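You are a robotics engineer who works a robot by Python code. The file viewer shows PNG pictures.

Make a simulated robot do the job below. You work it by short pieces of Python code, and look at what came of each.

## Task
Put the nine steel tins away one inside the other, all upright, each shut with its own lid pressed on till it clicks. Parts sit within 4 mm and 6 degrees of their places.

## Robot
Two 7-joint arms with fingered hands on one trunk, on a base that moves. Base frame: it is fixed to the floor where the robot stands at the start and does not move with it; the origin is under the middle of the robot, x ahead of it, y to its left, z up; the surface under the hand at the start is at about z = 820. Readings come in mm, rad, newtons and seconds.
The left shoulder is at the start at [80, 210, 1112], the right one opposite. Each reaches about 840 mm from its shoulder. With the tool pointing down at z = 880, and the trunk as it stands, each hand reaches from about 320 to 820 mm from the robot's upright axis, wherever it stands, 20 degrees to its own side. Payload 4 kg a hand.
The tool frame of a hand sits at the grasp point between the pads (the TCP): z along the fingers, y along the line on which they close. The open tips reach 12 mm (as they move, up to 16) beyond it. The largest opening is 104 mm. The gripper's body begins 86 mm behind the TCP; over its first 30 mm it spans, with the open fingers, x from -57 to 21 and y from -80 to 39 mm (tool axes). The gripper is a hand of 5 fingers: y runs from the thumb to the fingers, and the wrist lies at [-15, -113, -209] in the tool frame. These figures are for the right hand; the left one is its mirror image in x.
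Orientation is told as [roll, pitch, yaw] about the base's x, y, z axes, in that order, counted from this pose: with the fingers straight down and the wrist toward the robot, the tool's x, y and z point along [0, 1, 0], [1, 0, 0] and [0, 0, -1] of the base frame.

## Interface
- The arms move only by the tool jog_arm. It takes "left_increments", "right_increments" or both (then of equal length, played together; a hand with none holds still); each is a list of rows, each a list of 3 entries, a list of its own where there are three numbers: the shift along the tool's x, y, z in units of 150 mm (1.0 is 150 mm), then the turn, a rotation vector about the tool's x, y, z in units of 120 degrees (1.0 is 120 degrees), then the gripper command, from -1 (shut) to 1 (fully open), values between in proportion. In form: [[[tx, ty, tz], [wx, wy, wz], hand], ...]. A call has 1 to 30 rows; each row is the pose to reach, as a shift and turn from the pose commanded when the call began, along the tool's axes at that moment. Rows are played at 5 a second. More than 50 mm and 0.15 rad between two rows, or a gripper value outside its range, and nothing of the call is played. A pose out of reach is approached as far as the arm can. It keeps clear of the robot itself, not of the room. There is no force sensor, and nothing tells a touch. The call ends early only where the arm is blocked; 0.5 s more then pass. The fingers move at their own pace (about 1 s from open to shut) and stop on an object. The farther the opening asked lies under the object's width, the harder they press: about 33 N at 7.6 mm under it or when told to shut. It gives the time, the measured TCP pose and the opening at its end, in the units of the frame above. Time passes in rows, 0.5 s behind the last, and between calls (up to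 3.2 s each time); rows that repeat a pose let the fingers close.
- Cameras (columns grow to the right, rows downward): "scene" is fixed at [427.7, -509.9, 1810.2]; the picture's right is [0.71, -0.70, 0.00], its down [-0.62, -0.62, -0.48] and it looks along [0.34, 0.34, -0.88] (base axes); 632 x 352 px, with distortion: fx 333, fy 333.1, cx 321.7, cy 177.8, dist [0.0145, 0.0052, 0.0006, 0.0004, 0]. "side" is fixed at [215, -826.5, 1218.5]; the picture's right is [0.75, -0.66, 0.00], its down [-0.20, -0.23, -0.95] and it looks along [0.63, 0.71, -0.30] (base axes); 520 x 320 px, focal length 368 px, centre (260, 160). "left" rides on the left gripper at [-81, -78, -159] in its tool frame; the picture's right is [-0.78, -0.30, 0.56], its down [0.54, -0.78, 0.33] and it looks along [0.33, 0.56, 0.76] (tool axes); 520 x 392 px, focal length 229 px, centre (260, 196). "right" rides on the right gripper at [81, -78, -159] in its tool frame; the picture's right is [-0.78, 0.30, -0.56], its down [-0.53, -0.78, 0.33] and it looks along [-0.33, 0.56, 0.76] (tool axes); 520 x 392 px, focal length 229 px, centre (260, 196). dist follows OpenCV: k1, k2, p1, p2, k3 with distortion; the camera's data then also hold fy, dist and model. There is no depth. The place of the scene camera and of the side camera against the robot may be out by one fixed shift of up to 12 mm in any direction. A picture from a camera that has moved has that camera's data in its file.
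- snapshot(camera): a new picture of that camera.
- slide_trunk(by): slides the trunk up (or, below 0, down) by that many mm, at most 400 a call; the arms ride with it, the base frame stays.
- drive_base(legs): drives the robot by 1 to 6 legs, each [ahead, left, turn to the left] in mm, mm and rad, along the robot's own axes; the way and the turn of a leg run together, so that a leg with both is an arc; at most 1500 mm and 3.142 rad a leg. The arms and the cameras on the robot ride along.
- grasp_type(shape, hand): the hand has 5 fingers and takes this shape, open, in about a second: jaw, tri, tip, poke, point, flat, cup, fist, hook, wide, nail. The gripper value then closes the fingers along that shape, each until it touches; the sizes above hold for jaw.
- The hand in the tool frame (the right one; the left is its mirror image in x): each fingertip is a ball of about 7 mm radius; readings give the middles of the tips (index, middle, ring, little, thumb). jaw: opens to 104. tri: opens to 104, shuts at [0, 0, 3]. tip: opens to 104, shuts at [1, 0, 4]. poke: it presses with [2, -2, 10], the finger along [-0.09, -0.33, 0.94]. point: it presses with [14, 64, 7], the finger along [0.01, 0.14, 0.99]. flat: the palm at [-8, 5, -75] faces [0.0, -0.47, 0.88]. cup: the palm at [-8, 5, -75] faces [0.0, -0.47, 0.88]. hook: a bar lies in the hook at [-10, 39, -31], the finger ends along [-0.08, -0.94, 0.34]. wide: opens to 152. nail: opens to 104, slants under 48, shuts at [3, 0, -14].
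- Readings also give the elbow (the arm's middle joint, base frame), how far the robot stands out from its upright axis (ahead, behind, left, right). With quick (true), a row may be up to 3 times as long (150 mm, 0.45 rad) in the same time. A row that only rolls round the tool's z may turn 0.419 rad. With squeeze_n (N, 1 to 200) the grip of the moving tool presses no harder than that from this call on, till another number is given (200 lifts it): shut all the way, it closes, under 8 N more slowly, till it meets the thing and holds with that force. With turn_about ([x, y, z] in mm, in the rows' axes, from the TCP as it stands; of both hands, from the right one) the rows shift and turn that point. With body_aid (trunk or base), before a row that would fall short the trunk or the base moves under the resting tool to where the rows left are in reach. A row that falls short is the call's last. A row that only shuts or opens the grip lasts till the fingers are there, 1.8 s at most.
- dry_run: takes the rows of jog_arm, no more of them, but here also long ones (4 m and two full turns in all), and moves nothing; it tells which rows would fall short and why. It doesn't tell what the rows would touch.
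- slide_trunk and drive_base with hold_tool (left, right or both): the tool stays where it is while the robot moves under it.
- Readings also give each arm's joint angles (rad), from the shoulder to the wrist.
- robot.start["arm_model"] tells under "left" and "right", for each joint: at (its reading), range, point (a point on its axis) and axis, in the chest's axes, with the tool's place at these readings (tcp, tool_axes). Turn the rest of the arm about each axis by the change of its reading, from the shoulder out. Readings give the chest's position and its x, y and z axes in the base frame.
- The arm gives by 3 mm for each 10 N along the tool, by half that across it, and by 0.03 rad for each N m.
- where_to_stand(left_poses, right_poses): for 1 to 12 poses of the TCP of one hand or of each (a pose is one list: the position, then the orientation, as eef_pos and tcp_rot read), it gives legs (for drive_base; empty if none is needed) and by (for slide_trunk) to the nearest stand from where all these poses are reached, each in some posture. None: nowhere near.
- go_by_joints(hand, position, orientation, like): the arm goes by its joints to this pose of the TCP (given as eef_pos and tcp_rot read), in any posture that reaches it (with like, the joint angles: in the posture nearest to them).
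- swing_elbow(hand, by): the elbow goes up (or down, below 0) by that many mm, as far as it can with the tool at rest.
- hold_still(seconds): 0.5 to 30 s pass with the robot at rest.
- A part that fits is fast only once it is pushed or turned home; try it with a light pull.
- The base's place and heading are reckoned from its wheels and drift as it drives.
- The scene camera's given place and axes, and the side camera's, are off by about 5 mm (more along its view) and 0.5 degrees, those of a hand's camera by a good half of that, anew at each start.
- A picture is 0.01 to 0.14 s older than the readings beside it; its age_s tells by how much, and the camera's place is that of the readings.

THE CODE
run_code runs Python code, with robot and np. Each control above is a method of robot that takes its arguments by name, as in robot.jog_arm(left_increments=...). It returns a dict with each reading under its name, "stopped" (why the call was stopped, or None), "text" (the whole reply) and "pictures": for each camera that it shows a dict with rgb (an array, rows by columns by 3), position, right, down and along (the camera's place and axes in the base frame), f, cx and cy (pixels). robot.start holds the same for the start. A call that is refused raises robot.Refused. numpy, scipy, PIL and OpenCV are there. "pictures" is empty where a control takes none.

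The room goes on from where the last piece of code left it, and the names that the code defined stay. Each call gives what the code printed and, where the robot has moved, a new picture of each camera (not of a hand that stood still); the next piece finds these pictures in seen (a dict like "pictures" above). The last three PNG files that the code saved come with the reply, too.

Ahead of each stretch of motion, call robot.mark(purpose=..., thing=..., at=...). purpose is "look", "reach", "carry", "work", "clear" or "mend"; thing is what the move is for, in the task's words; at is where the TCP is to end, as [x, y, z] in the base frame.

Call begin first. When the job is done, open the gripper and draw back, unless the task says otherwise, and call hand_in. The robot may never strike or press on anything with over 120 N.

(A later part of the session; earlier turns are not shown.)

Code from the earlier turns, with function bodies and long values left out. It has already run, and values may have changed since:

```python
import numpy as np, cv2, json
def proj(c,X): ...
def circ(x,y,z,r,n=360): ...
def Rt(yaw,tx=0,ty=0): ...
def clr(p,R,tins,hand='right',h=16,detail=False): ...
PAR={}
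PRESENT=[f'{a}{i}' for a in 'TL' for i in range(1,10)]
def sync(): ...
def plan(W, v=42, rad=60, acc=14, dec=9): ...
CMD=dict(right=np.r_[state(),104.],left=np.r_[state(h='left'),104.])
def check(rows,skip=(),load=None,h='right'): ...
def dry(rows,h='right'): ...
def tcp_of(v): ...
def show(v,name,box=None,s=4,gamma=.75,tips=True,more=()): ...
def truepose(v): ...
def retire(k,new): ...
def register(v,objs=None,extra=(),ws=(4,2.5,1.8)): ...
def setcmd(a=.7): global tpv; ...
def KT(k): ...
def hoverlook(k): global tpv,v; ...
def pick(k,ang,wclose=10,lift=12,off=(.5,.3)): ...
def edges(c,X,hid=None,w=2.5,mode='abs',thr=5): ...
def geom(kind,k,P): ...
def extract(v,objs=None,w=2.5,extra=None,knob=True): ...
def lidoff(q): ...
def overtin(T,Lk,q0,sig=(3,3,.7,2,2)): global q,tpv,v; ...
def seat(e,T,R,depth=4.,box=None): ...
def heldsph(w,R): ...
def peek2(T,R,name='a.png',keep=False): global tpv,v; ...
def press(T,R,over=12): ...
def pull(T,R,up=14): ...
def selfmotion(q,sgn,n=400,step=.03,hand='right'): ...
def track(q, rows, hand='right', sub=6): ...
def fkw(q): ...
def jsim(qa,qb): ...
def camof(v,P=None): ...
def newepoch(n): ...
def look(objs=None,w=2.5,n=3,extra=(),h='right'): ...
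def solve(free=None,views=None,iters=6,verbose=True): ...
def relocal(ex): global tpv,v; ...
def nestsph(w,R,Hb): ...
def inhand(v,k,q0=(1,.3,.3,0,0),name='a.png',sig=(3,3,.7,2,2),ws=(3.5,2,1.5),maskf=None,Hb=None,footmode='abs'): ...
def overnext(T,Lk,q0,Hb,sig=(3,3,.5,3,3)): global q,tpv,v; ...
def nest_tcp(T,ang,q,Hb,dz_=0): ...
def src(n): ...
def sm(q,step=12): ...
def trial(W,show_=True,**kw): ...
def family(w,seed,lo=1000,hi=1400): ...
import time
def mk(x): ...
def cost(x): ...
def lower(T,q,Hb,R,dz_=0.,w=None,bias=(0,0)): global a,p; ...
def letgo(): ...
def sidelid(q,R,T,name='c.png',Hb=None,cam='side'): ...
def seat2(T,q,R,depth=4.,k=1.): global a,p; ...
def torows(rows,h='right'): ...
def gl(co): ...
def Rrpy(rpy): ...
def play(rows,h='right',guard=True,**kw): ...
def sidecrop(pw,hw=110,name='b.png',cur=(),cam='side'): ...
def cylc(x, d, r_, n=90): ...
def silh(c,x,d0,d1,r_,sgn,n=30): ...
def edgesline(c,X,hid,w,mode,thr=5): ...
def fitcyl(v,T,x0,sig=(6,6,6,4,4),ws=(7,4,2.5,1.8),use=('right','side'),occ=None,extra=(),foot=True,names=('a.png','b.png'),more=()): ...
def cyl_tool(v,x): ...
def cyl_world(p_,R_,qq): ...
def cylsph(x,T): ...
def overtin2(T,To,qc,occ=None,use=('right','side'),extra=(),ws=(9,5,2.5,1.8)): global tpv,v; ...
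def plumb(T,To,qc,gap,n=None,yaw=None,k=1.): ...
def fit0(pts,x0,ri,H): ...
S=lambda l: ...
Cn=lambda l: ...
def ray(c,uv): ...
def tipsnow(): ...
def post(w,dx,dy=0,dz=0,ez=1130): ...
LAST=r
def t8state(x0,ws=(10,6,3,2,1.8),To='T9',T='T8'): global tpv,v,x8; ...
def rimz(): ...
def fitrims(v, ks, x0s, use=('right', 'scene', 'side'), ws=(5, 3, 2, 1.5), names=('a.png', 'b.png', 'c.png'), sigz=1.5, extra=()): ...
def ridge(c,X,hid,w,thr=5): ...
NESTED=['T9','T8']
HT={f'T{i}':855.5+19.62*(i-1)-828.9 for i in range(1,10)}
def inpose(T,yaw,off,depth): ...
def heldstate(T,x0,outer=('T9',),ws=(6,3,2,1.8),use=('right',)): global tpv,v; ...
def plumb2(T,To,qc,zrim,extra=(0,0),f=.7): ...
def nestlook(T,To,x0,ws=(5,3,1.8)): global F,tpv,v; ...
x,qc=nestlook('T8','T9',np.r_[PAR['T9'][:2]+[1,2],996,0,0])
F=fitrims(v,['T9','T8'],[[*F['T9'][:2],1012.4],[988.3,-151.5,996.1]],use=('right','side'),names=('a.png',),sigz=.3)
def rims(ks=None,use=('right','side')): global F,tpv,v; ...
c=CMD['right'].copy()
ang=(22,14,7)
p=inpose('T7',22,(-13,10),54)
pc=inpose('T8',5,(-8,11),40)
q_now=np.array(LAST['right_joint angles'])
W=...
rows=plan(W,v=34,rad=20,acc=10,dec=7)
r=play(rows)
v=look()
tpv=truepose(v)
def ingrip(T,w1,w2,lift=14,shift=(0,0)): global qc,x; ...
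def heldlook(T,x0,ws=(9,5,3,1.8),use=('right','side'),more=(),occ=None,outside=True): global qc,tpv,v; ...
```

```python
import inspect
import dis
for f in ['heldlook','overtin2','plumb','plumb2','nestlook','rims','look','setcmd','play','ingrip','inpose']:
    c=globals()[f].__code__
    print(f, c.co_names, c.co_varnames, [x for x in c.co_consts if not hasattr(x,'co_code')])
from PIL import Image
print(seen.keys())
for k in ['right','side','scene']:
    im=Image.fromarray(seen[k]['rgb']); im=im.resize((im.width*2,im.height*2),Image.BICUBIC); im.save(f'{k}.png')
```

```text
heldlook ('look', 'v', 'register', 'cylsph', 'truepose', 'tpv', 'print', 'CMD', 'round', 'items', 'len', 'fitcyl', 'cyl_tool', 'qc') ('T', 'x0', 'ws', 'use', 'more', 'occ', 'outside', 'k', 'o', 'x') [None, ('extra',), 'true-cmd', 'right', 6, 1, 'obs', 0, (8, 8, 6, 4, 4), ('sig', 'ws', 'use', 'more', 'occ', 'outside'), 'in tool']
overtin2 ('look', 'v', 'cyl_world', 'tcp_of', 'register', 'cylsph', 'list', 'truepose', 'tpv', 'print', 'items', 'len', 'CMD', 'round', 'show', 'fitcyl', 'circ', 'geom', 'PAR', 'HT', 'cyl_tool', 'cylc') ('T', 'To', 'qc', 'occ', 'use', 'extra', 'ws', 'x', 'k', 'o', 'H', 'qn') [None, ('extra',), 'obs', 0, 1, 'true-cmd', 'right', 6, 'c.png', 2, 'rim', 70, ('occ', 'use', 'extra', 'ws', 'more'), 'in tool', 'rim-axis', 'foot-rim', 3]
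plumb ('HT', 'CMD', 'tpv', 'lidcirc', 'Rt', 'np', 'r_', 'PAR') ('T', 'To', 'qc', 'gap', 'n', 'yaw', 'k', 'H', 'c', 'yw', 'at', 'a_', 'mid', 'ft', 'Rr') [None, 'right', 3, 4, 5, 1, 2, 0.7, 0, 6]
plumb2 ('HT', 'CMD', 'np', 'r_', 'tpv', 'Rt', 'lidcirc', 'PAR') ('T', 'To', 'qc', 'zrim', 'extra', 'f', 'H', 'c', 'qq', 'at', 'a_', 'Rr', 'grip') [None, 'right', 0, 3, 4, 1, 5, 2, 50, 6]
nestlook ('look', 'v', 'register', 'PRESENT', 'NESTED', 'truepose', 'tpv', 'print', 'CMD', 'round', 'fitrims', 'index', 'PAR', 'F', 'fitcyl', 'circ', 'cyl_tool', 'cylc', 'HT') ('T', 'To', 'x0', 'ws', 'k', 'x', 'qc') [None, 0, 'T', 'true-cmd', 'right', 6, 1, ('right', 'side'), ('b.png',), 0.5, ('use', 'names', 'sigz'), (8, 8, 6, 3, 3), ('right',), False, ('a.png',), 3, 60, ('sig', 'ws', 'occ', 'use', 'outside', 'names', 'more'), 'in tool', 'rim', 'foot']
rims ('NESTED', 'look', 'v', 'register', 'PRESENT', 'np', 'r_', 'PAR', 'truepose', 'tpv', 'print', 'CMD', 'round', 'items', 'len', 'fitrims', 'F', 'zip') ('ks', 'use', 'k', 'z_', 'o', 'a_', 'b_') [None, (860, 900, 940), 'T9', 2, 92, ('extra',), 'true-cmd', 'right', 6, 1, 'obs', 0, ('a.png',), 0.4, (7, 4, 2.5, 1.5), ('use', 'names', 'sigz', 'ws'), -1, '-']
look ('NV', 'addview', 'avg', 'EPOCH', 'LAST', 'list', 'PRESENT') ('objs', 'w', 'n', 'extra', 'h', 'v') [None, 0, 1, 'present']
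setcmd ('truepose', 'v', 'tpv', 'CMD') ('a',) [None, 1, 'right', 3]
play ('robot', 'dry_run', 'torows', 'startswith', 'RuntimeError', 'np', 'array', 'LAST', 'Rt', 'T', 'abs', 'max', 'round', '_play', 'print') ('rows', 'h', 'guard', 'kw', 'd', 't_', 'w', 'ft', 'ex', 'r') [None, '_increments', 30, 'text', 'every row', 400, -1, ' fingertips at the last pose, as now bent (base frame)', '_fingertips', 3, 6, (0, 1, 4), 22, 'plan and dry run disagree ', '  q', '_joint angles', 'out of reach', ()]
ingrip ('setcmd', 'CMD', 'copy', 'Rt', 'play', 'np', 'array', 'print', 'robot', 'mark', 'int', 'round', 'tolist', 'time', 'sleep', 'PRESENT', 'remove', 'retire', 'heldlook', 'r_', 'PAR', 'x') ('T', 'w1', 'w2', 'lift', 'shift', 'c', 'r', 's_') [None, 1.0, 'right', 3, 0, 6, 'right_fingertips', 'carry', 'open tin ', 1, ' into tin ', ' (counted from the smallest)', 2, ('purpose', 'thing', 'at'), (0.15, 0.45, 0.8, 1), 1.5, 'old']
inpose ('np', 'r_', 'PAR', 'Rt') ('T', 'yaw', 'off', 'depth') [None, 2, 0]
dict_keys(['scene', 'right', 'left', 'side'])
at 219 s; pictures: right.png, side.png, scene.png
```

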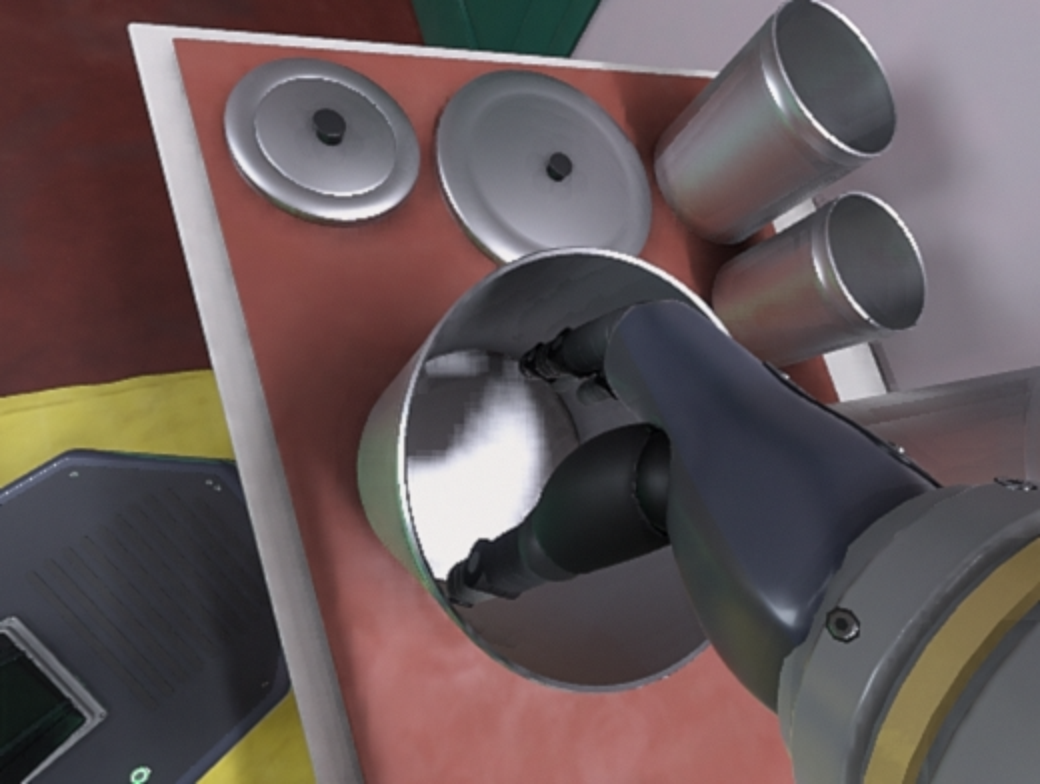

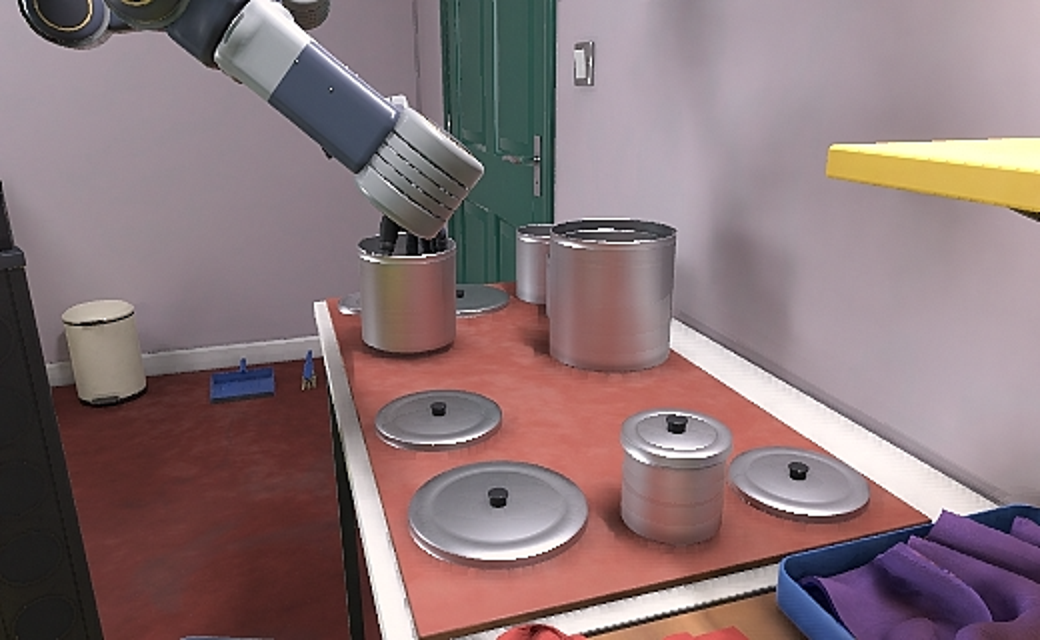

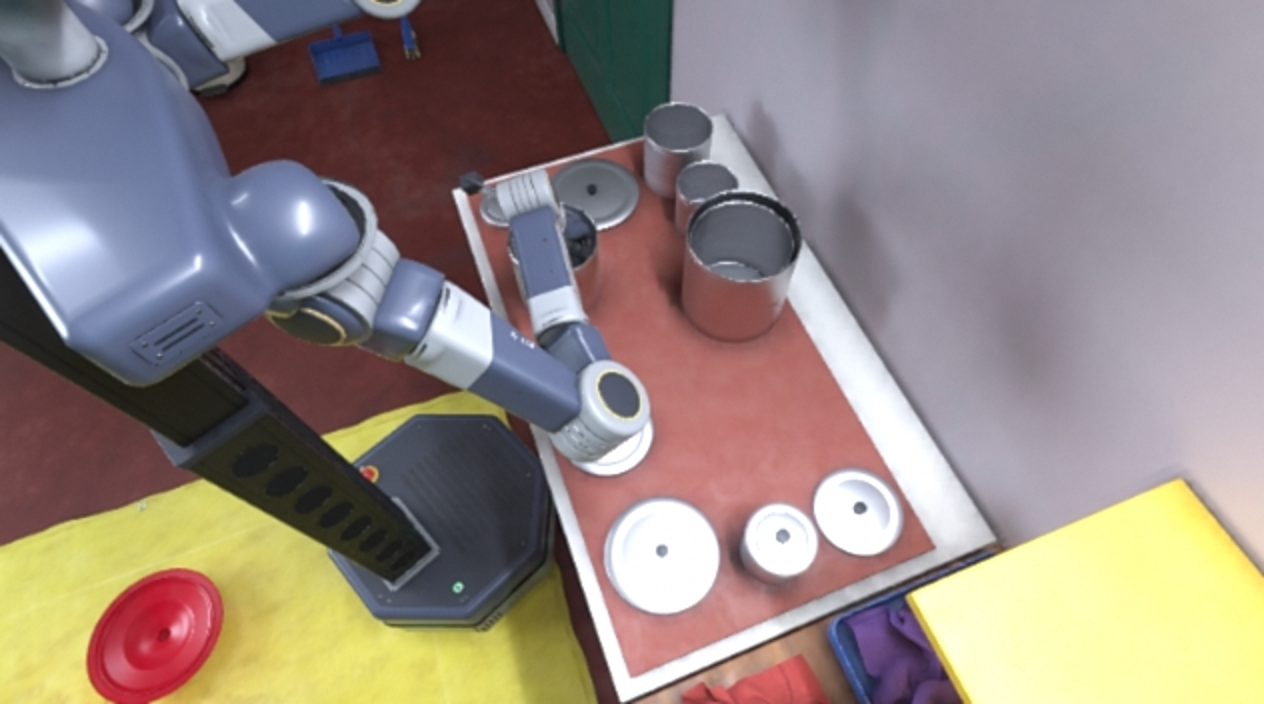

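```python
print(HT)
w1=plumb('T7','T8',qc,36,yaw=3); print(np.round(w1,1))
c=CMD['right'].copy()
def footof(w,q=qc,T='T7'):
    R=Rt(*w[3:6]); x=cyl_world(np.array(w[:3],float),R,q); return x
print(np.round(footof(c),1), np.round(footof(w1),1))
print(np.round(tpv,1))
W=[c, np.r_[c[0]+6,c[1]-6,c[2]+50,21,14,7,108], np.r_[c[0]+75,c[1]-85,w1[2]+2,13,14,7,108], np.r_[w1[:3],3,w1[4],w1[5],108]]
try:
    rows=plan(W[1:],v=30,rad=70,acc=8,dec=7)
    print(len(rows)); print(np.round(np.array(rows),1))
except Exception as e:
    import traceback; traceback.print_exc()
```

```text
{'T1': 26.600000000000023, 'T2': 46.22000000000003, 'T3': 65.84000000000003, 'T4': 85.46000000000004, 'T5': 105.08000000000004, 'T6': 124.70000000000005, 'T7': 144.32000000000005, 'T8': 163.94000000000005, 'T9': 183.56000000000006}
[ 969.5 -141.9 1120.9    3.    15.5    6.   108. ]
[784.3  64.3 987.4   0.6   1.3] [ 984.  -152.8 1176.4   -0.5   -0. ]
[768.6  72.2 929.5  22.1  13.5   7. ]
16
[[ 775.8   63.4  985.2   20.8   14.     7.   108. ]
 [ 780.3   58.2  994.5   20.3   14.     7.   108. ]
 [ 787.8   49.6 1009.8   19.4   14.     7.   108. ]
 [ 798.2   37.8 1031.    18.2   14.     7.   108. ]
 [ 809.5   24.8 1054.2   16.9   14.     7.   108. ]
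 [ 821.1   11.5 1077.    15.6   14.     7.   108. ]
 [ 835.3   -4.1 1096.6   14.1   14.1    7.   108. ]
 [ 852.3  -22.3 1111.2   12.5   14.2    6.9  108. ]
 [ 871.4  -42.2 1119.5   10.8   14.4    6.8  108. ]
 [ 891.4  -62.7 1122.1    9.2   14.6    6.6  108. ]
 [ 911.7  -83.3 1121.8    7.6   14.8    6.5  108. ]
 [ 931.6 -103.5 1121.5    6.    15.1    6.3  108. ]
 [ 947.9 -120.  1121.2    4.7   15.3    6.2  108. ]
 [ 959.6 -132.  1121.     3.8   15.4    6.1  108. ]
 [ 966.8 -139.2 1120.9    3.2   15.5    6.   108. ]
 [ 969.5 -141.9 1120.9    3.    15.5    6.   108. ]]
at 219 s; pictures: none, as the robot has not moved
```

```python
W=[c, np.r_[c[0]+8,c[1]-9,c[2]+60,21,14,7,108], np.r_[c[0]+62,c[1]-68,w1[2]+3,14,14.5,6.6,108], np.r_[w1[:3],3,w1[4],w1[5],108]]
rows=plan(W,v=28,rad=70,acc=7,dec=7)
print(len(rows))
ok=True
for w in rows:
    x=footof(w); d=np.hypot(x[0]-984,x[1]+153); ft=x[2]-HT['T7']-2.3
    if d<85+68+14 and ft<1012+12: ok=False
    print(np.round(w[:3]), round(d), round(ft))
print(ok)
if ok:
    robot.mark(purpose='carry',thing='open tin 7 into tin 8 (counted from the smallest)',at=[float(a) for a in np.round(w1[:3])])
    r=play(rows)
    print(r['stopped'], r['right_eef_pos'] if 'right_eef_pos' in r else r.keys())
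    out=overtin2('T7','T9',qc)
    print(out)
```

```text
19
[769.  71. 935.] 294 844
[770.  69. 945.] 292 854
[773.  66. 962.] 288 871
[778.  61. 983.] 280 892
[ 785.   53. 1008.] 270 917
[ 793.   44. 1032.] 258 941
[ 802.   34. 1056.] 244 965
[ 812.   23. 1078.] 229 987
[ 825.    9. 1097.] 210 1006
[ 840.   -7. 1112.] 188 1021
[ 858.  -26. 1120.] 162 1029
[ 876.  -45. 1123.] 135 1032
[ 895.  -64. 1122.] 108 1031
[ 914.  -84. 1122.] 81 1031
[ 932. -103. 1122.] 54 1031
[ 948. -120. 1121.] 31 1030
[ 960. -132. 1121.] 14 1030
[ 967. -139. 1121.] 4 1030
[ 969. -142. 1121.] 0 1030
True
t 223.6 cmd [ 969.5 -141.9 1120.9    3.    15.5    6.   108. ] 
  meas-cmd [ 0.05 -1.18 -0.49  0.31 -0.32 -0.02] w 46.9 elbow [650.2, -282.3, 1246.4] chest z 1308.0
  q [0.829, 1.401, -1.152, 1.215, 1.253, -1.499, 0.269]
None [969.5, -143.1, 1120.4]
obs {'rimT5': 68, 'rimoT5': 52, 'rimT6': 90, 'rimT9': 32, 'rimoT9': 34, 'lidL6': 36, 'lidL7': 22, 'lidL9': 54} true-cmd [-0.8 -0.4  0.3  0.4 -0.2 -0. ]
T7 rim [ 984.32 -154.85 1177.81   -1.22    3.32] +- [0.13 0.15 0.21 0.11 0.11] foot [ 981.2 -146.5 1033.8] [('ri', 68), ('ri', 15), ('ri', 35), ('ri', 30), ('ri', 30), ('si', 72), ('si', 39), ('si', 30), ('si', 28)]
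in tool [ -7.4  -0.8 -59.6 -14.3  -2.5] rim-axis [ 0.5 -1.7] foot-rim [-2.6  6.7 21.6]
(array([ 984.32, -154.85, 1177.81,   -1.22,    3.32]), array([ -7.38,  -0.76, -59.57, -14.3 ,  -2.53]))
at 226 s; pictures: scene, right, side, c.png, a.png, b.png
```

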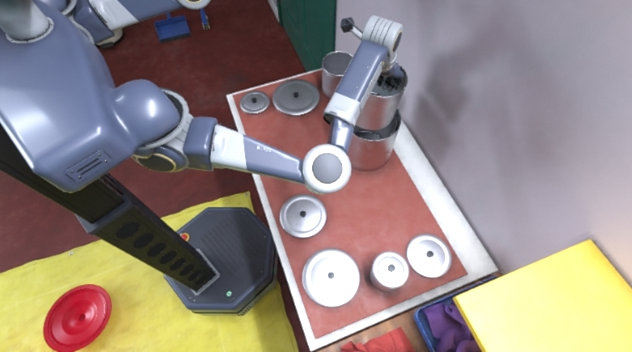

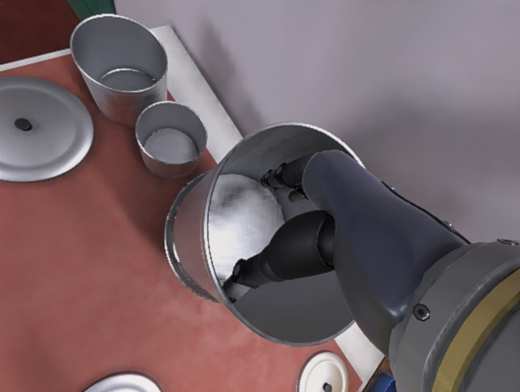

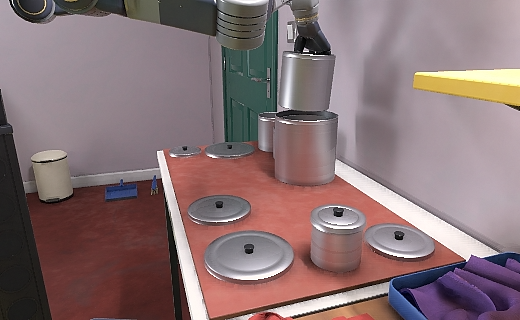

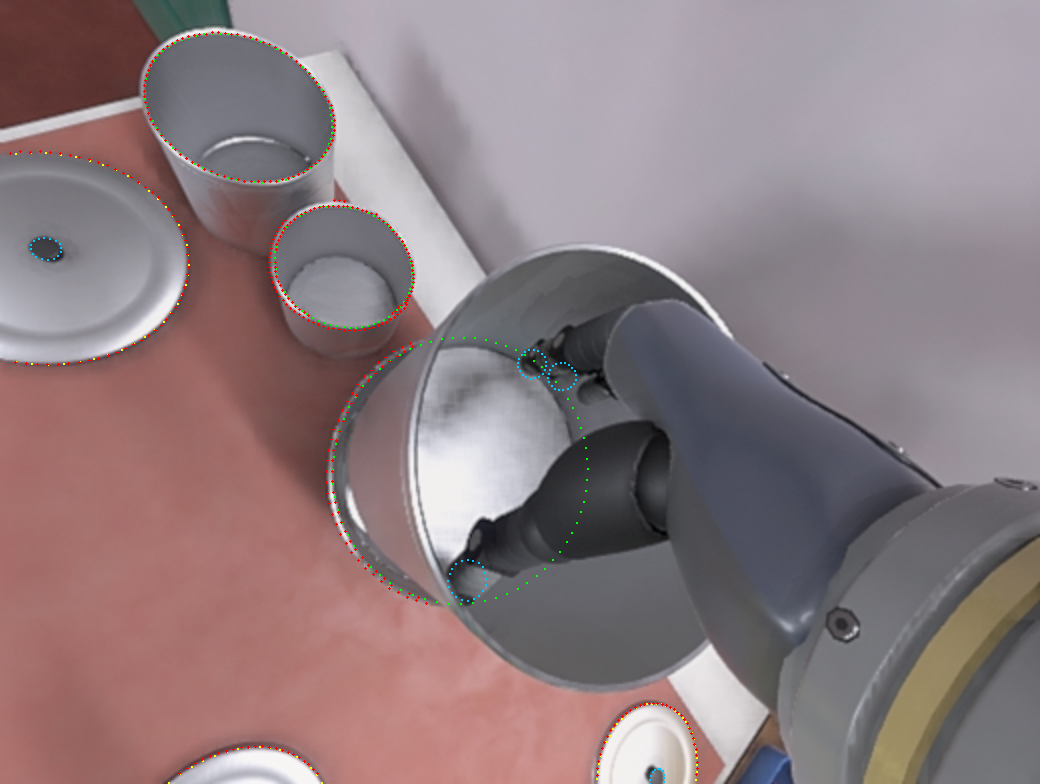

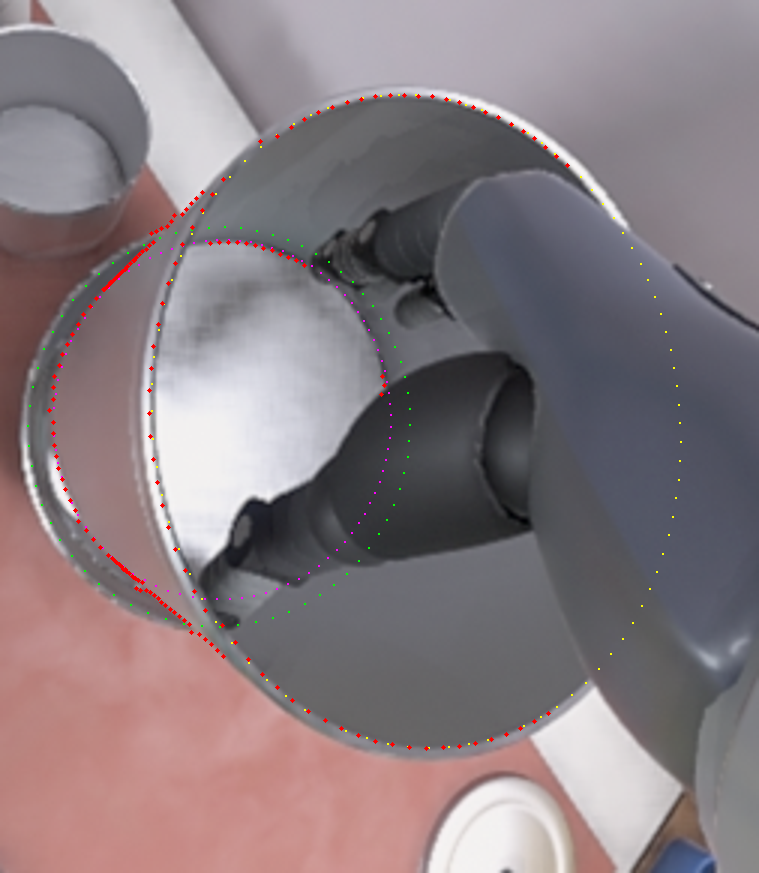

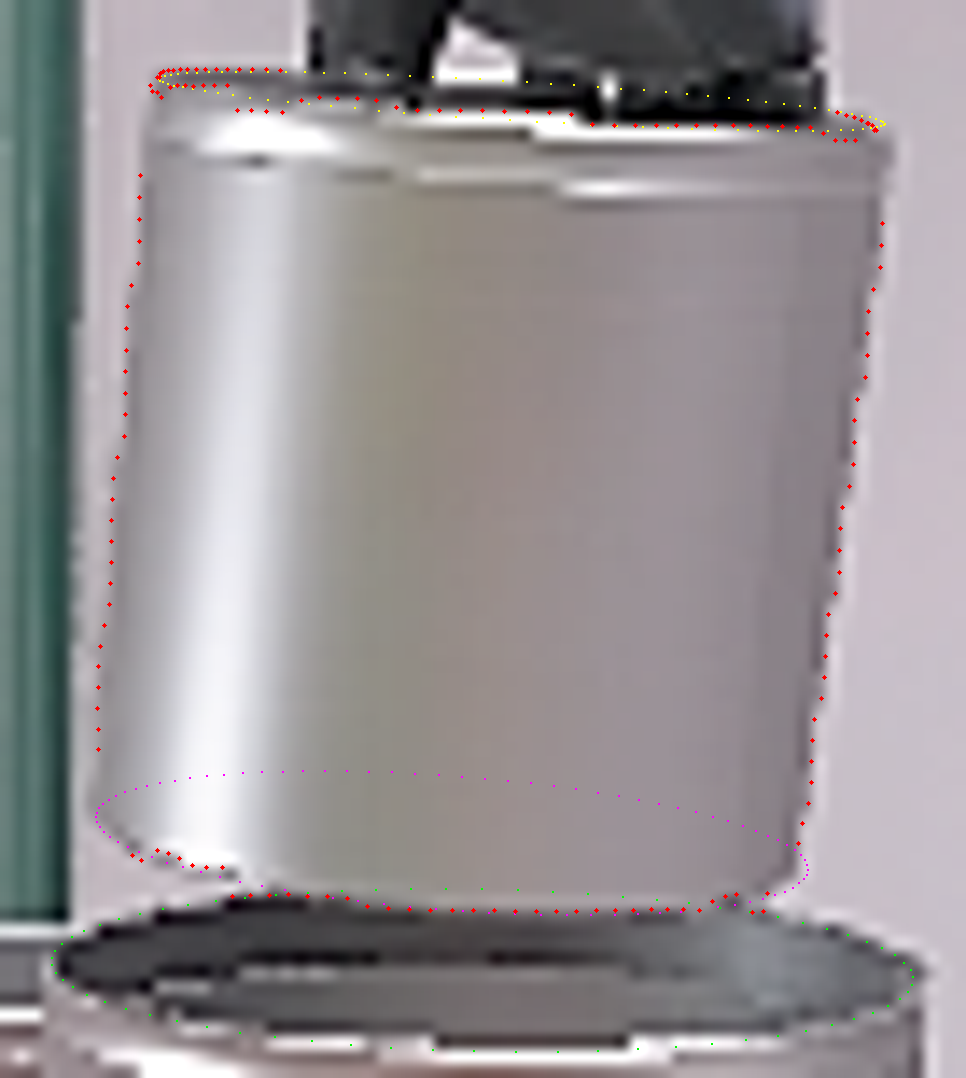

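```python
x,qc=out
c=CMD['right'].copy()
foot=np.array([981.2,-146.5,1033.8])
d=np.r_[PAR['T8'][:2]-foot[:2]]
print(d)
w2=plumb2('T7','T8',qc,992,f=0.8); print(np.round(w2,1))
Wa=np.r_[c[:2]+d,c[2]-18,c[3:]]; Wb=np.r_[c[:2]+d,c[2]-58,c[3:]]
rows=plan([c,Wa,Wb,w2],v=22,rad=12,acc=6,dec=5)
for w in rows:
    xx=cyl_world(np.array(w[:3])+tpv[:3]-c[:3],Rt(*(np.array(w[3:6])+tpv[3:6]-c[3:6])),qc)
    ft=cylc(xx,HT['T7']) if False else None
    print(np.round(w,1),np.round(xx,1))
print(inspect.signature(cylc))
```

```text
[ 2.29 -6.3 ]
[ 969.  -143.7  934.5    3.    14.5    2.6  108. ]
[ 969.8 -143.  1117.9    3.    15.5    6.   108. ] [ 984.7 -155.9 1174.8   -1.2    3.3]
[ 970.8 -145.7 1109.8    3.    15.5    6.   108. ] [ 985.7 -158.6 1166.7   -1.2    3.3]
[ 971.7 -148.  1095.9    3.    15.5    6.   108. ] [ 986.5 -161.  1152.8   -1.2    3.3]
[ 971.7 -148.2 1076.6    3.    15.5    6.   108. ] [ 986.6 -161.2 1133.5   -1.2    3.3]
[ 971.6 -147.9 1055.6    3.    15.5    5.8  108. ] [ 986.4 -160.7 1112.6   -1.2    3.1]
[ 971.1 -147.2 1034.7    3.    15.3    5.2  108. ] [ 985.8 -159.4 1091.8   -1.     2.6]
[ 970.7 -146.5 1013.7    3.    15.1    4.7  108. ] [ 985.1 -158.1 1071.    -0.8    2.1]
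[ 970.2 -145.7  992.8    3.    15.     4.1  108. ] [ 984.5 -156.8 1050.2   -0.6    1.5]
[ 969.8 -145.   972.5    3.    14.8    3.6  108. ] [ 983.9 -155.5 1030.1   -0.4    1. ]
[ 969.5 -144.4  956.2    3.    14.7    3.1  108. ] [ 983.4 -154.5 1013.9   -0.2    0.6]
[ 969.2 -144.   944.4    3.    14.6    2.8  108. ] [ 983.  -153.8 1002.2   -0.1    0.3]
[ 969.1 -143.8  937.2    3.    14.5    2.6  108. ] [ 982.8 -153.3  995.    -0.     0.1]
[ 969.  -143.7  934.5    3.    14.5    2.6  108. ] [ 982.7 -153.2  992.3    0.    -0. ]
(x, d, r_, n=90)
at 226 s; pictures: none, as the robot has not moved
```

```python
cs=camof(v,'side') if 'side' in v else None
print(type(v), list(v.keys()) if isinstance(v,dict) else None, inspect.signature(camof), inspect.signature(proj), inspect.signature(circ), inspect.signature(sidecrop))
print(check(rows))
```

```text
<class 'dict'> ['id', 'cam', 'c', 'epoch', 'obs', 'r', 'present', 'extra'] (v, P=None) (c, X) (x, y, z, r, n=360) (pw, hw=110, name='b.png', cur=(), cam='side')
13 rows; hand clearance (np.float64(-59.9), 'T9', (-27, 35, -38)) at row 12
at 226 s; pictures: none, as the robot has not moved
```

```python
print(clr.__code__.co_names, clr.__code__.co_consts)
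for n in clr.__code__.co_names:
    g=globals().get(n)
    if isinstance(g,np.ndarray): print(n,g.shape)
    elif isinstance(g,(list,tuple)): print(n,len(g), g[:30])
im=Image.fromarray(seen['side']['rgb']).crop((260,0,360,125)).resize((800,1000),Image.BICUBIC)
im=Image.fromarray((255*(np.asarray(im)/255.)**0.6).astype(np.uint8)); im.save('b.png')
```

```text
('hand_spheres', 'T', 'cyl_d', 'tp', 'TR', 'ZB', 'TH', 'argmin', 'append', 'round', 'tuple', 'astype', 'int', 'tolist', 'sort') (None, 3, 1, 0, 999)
at 226 s; pictures: b.png
```

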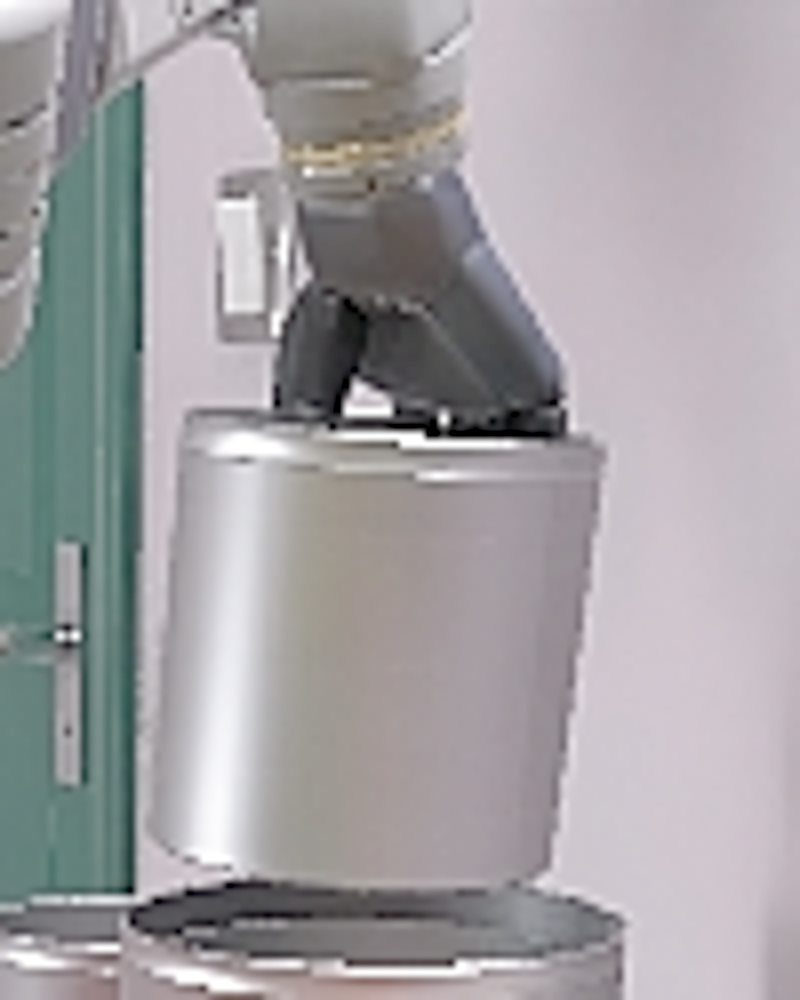

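```python
robot.mark(purpose='carry',thing='open tin 7 into tin 8 (counted from the smallest)',at=[969.,-144.,922.])
r=play(rows)
print(r['stopped'])
xx=cyl_world(*tcp_of({'r':r}),qc) if False else None
out=nestlook('T7','T8',np.array([982.7,-153.2,992.3,0,0.5]))
print(out)
```

```text
t 229.9 cmd [ 969.  -143.7  934.5    3.    14.5    2.6  108. ] 
  meas-cmd [ 0.91 -0.44 -0.77  0.03 -0.23  0.19] w 46.4 elbow [624.7, -264.2, 1163.6] chest z 1305.0
  q [0.848, 1.093, -1.377, 1.148, 1.016, -1.14, 0.23]
None
true-cmd [ 1.1  0.7 -0.7 -0.  -0.3  0.1]
T9 [ 983.51 -153.15 1012.51] +- [0.19 0.12 0.19] [('right', 69), ('side', 69)]
T8 [ 982.74 -152.59  996.04] +- [0.1  0.13 0.16] [('right', 82), ('side', 10)]
T7 rim [ 983.97 -154.18  990.91   -0.12    2.42] +- [0.15 0.16 0.25 0.19 0.35] foot [ 983.7 -148.1  846.7] [('ri', 67), ('ri', 14)]
in tool [ -9.1  -1.3 -59.2 -14.2  -0.2] rim [ 1.2 -1.6 -5.1] foot [   0.9    4.5 -149.3]
(array([ 983.97, -154.18,  990.91,   -0.12,    2.42]), array([ -9.14,  -1.28, -59.18, -14.22,  -0.25]))
at 232 s; pictures: scene, right, side, b.png, a.png
```

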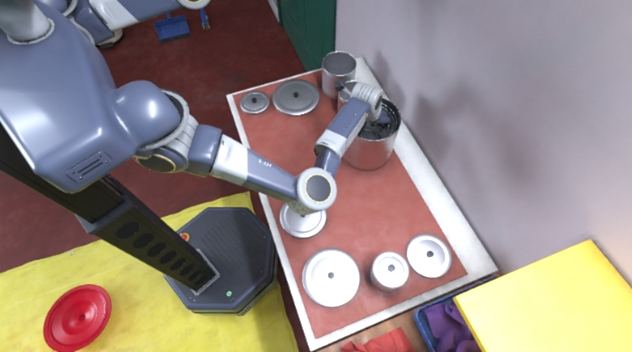

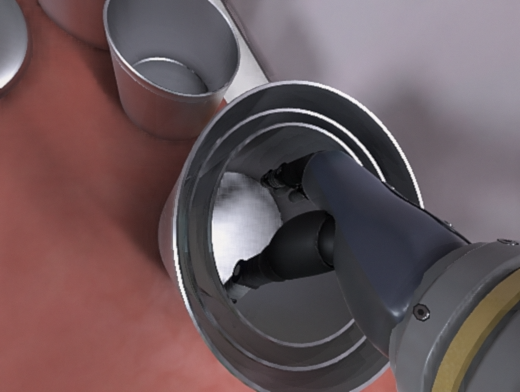

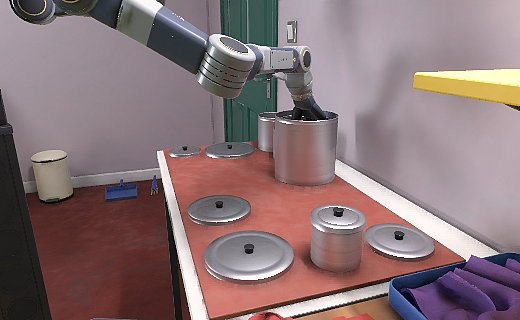

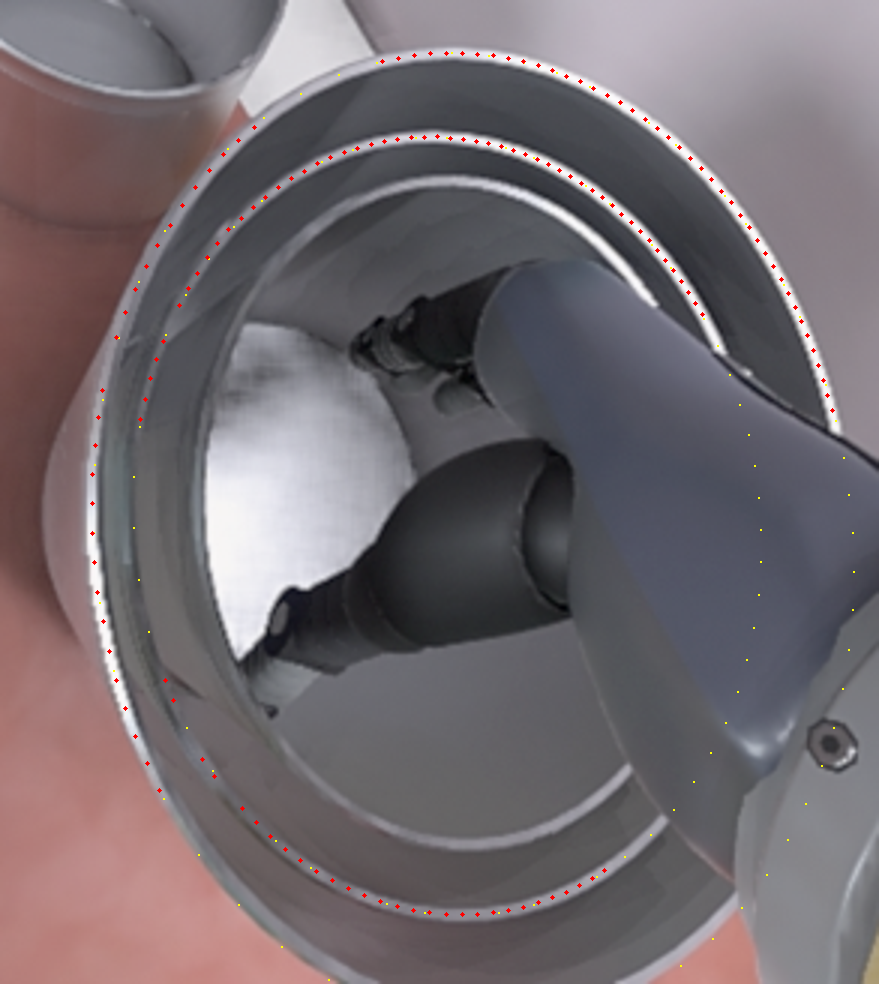

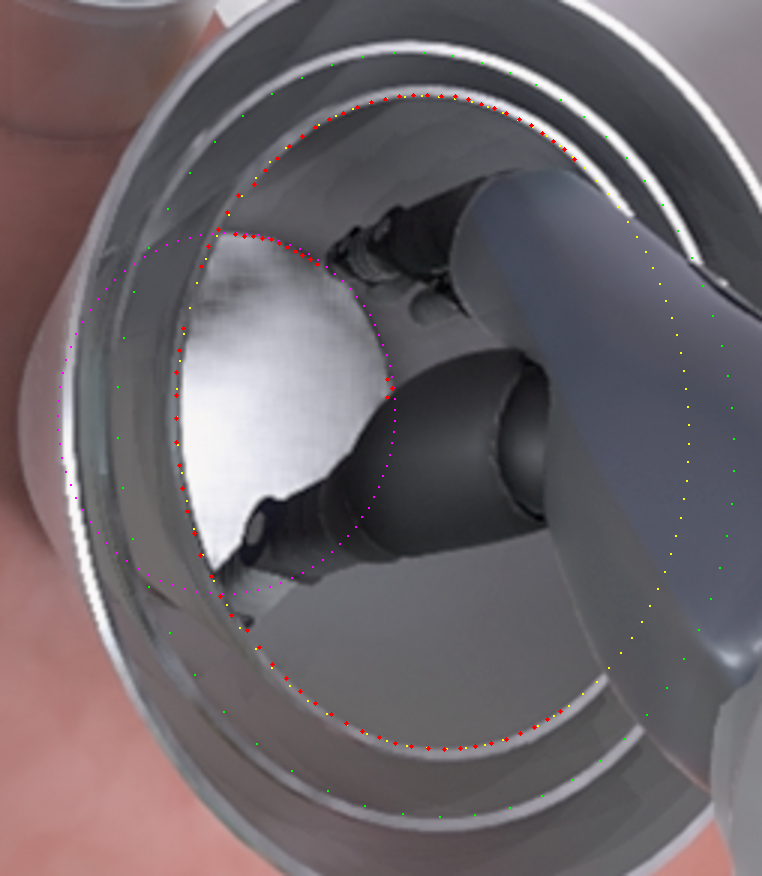

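```python
c=CMD['right'].copy()
a=c.copy(); a[0]+=-0.9; a[1]+=-2.0; a[2]-=13
fw=np.array([np.cos(np.radians(3)),np.sin(np.radians(3))])
rows=[c+(a-c)*s for s in (0.25,0.6,0.88,1.0)]
for s,w in ((0.33,104),(0.66,100),(1,96),(1,91),(1,85),(1,76),(1,66)):
    b=a.copy(); b[:2]+=fw*5.5*s; b[6]=w; b[2]+= 0.01*(108-w)
    rows.append(b)
print(np.round(rows,1))
r=play(np.array(rows))
print(r['stopped'], r['right_fingertips'])
PAR['T7'][:3]=(983,-152.8,979.8); NESTED.append('T7')
F=rims()
```

```text
[[ 968.8 -144.2  931.2    3.    14.5    2.6  108. ]
 [ 968.5 -144.9  926.7    3.    14.5    2.6  108. ]
 [ 968.2 -145.4  923.     3.    14.5    2.6  108. ]
 [ 968.1 -145.7  921.5    3.    14.5    2.6  108. ]
 [ 969.9 -145.6  921.5    3.    14.5    2.6  104. ]
 [ 971.7 -145.5  921.6    3.    14.5    2.6  100. ]
 [ 973.6 -145.4  921.6    3.    14.5    2.6   96. ]
 [ 973.6 -145.4  921.6    3.    14.5    2.6   91. ]
 [ 973.6 -145.4  921.7    3.    14.5    2.6   85. ]
 [ 973.6 -145.4  921.8    3.    14.5    2.6   76. ]
 [ 973.6 -145.4  921.9    3.    14.5    2.6   66. ]]
t 237.7 cmd [ 973.6 -145.4  921.9    3.    14.5    2.6   66. ] 
  meas-cmd [ 1.01 -0.33 -1.19  0.04 -0.34  0.13] w 63.8 elbow [625.6, -260.1, 1158.3] chest z 1305.1
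  q [0.827, 1.077, -1.374, 1.103, 1.009, -1.11, 0.209]
None [[5.7, 39.9, 3.6], [-10.6, 39.8, 3.8], [-27.8, 40.1, 0.1], [-41.5, 42.3, -12.5], [0.3, -40.0, 2.7]]
true-cmd [ 1.6  1.2 -0.4  0.1 -0.4 -0. ] {'rimT5': 49, 'rimoT5': 27, 'lidL9': 11}
T9 [ 983.92 -153.3  1012.41] +- [0.18 0.11 0.16] [('right', 71), ('side', 69)]
T8 [ 983.54 -152.82  996.03] +- [0.12 0.11 0.14] [('right', 74), ('side', 13)]
T7 [ 985.91 -152.85  979.88] +- [0.12 0.15 0.18] [('right', 66)]
T8 - T9 [ -0.37   0.48 -16.38]
T7 - T8 [  2.36  -0.03 -16.14]
at 238 s; pictures: scene, right, side, a.png
```

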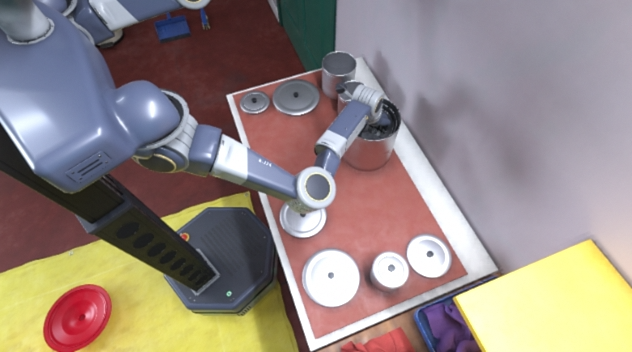

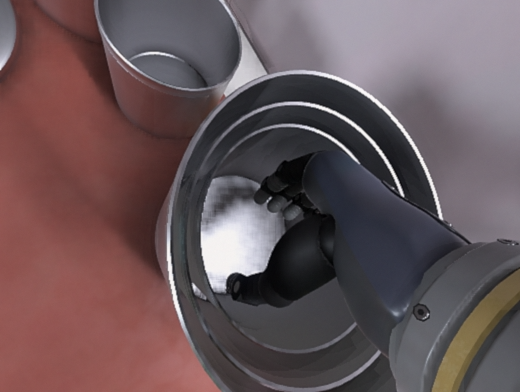

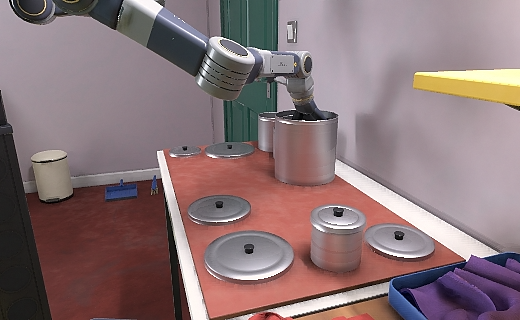

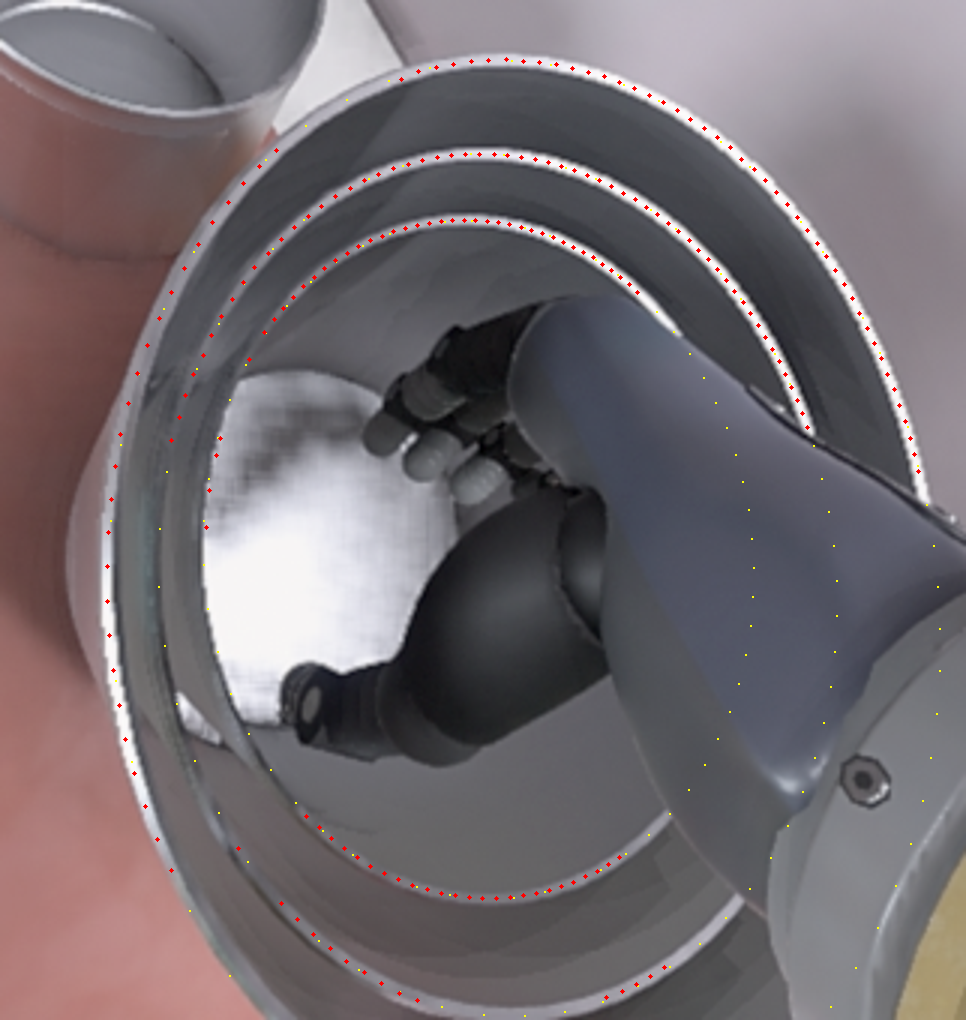

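```python
PAR['T7'][:3]=(985.9,-152.85,979.85)
c=CMD['right'].copy()
a=c.copy(); a[0]-=11.6; a[1]-=4.1
robot.mark(purpose='work',thing='centre tin 7 in tin 8',at=[float(z) for z in np.round(a[:3])])
rows=np.array([c+(a-c)*s for s in (0.25,0.6,0.82,0.94,1.0)])
r=play(rows)
print(r['stopped'], r['right_fingertips'])
PAR['T7'][0]-=2
F=rims()
```

```text
t 239.1 cmd [ 962.  -149.5  921.9    3.    14.5    2.6   66. ] 
  meas-cmd [ 2.01  1.57  0.11  0.03 -0.34  0.19] w 64.2 elbow [617.6, -265.0, 1155.5] chest z 1305.1
  q [0.873, 1.061, -1.382, 1.155, 0.995, -1.122, 0.215]
None [[6.5, 38.9, 4.7], [-10.6, 39.8, 3.8], [-27.8, 40.1, 0.1], [-41.5, 42.3, -12.5], [0.3, -40.0, 2.7]]
true-cmd [ 2.1  1.8 -0.7  0.1 -0.4 -0.1] {'rimT5': 48, 'rimoT5': 23, 'lidL9': 10}
T9 [ 983.62 -153.2  1012.65] +- [0.19 0.12 0.16] [('right', 74), ('side', 68)]
T8 [ 983.53 -152.83  996.03] +- [0.11 0.12 0.13] [('right', 88), ('side', 11)]
T7 [ 983.91 -152.98  979.96] +- [0.15 0.17 0.19] [('right', 68)]
T8 - T9 [ -0.08   0.37 -16.61]
T7 - T8 [  0.38  -0.15 -16.08]
at 239 s; pictures: scene, right, side, a.png
```

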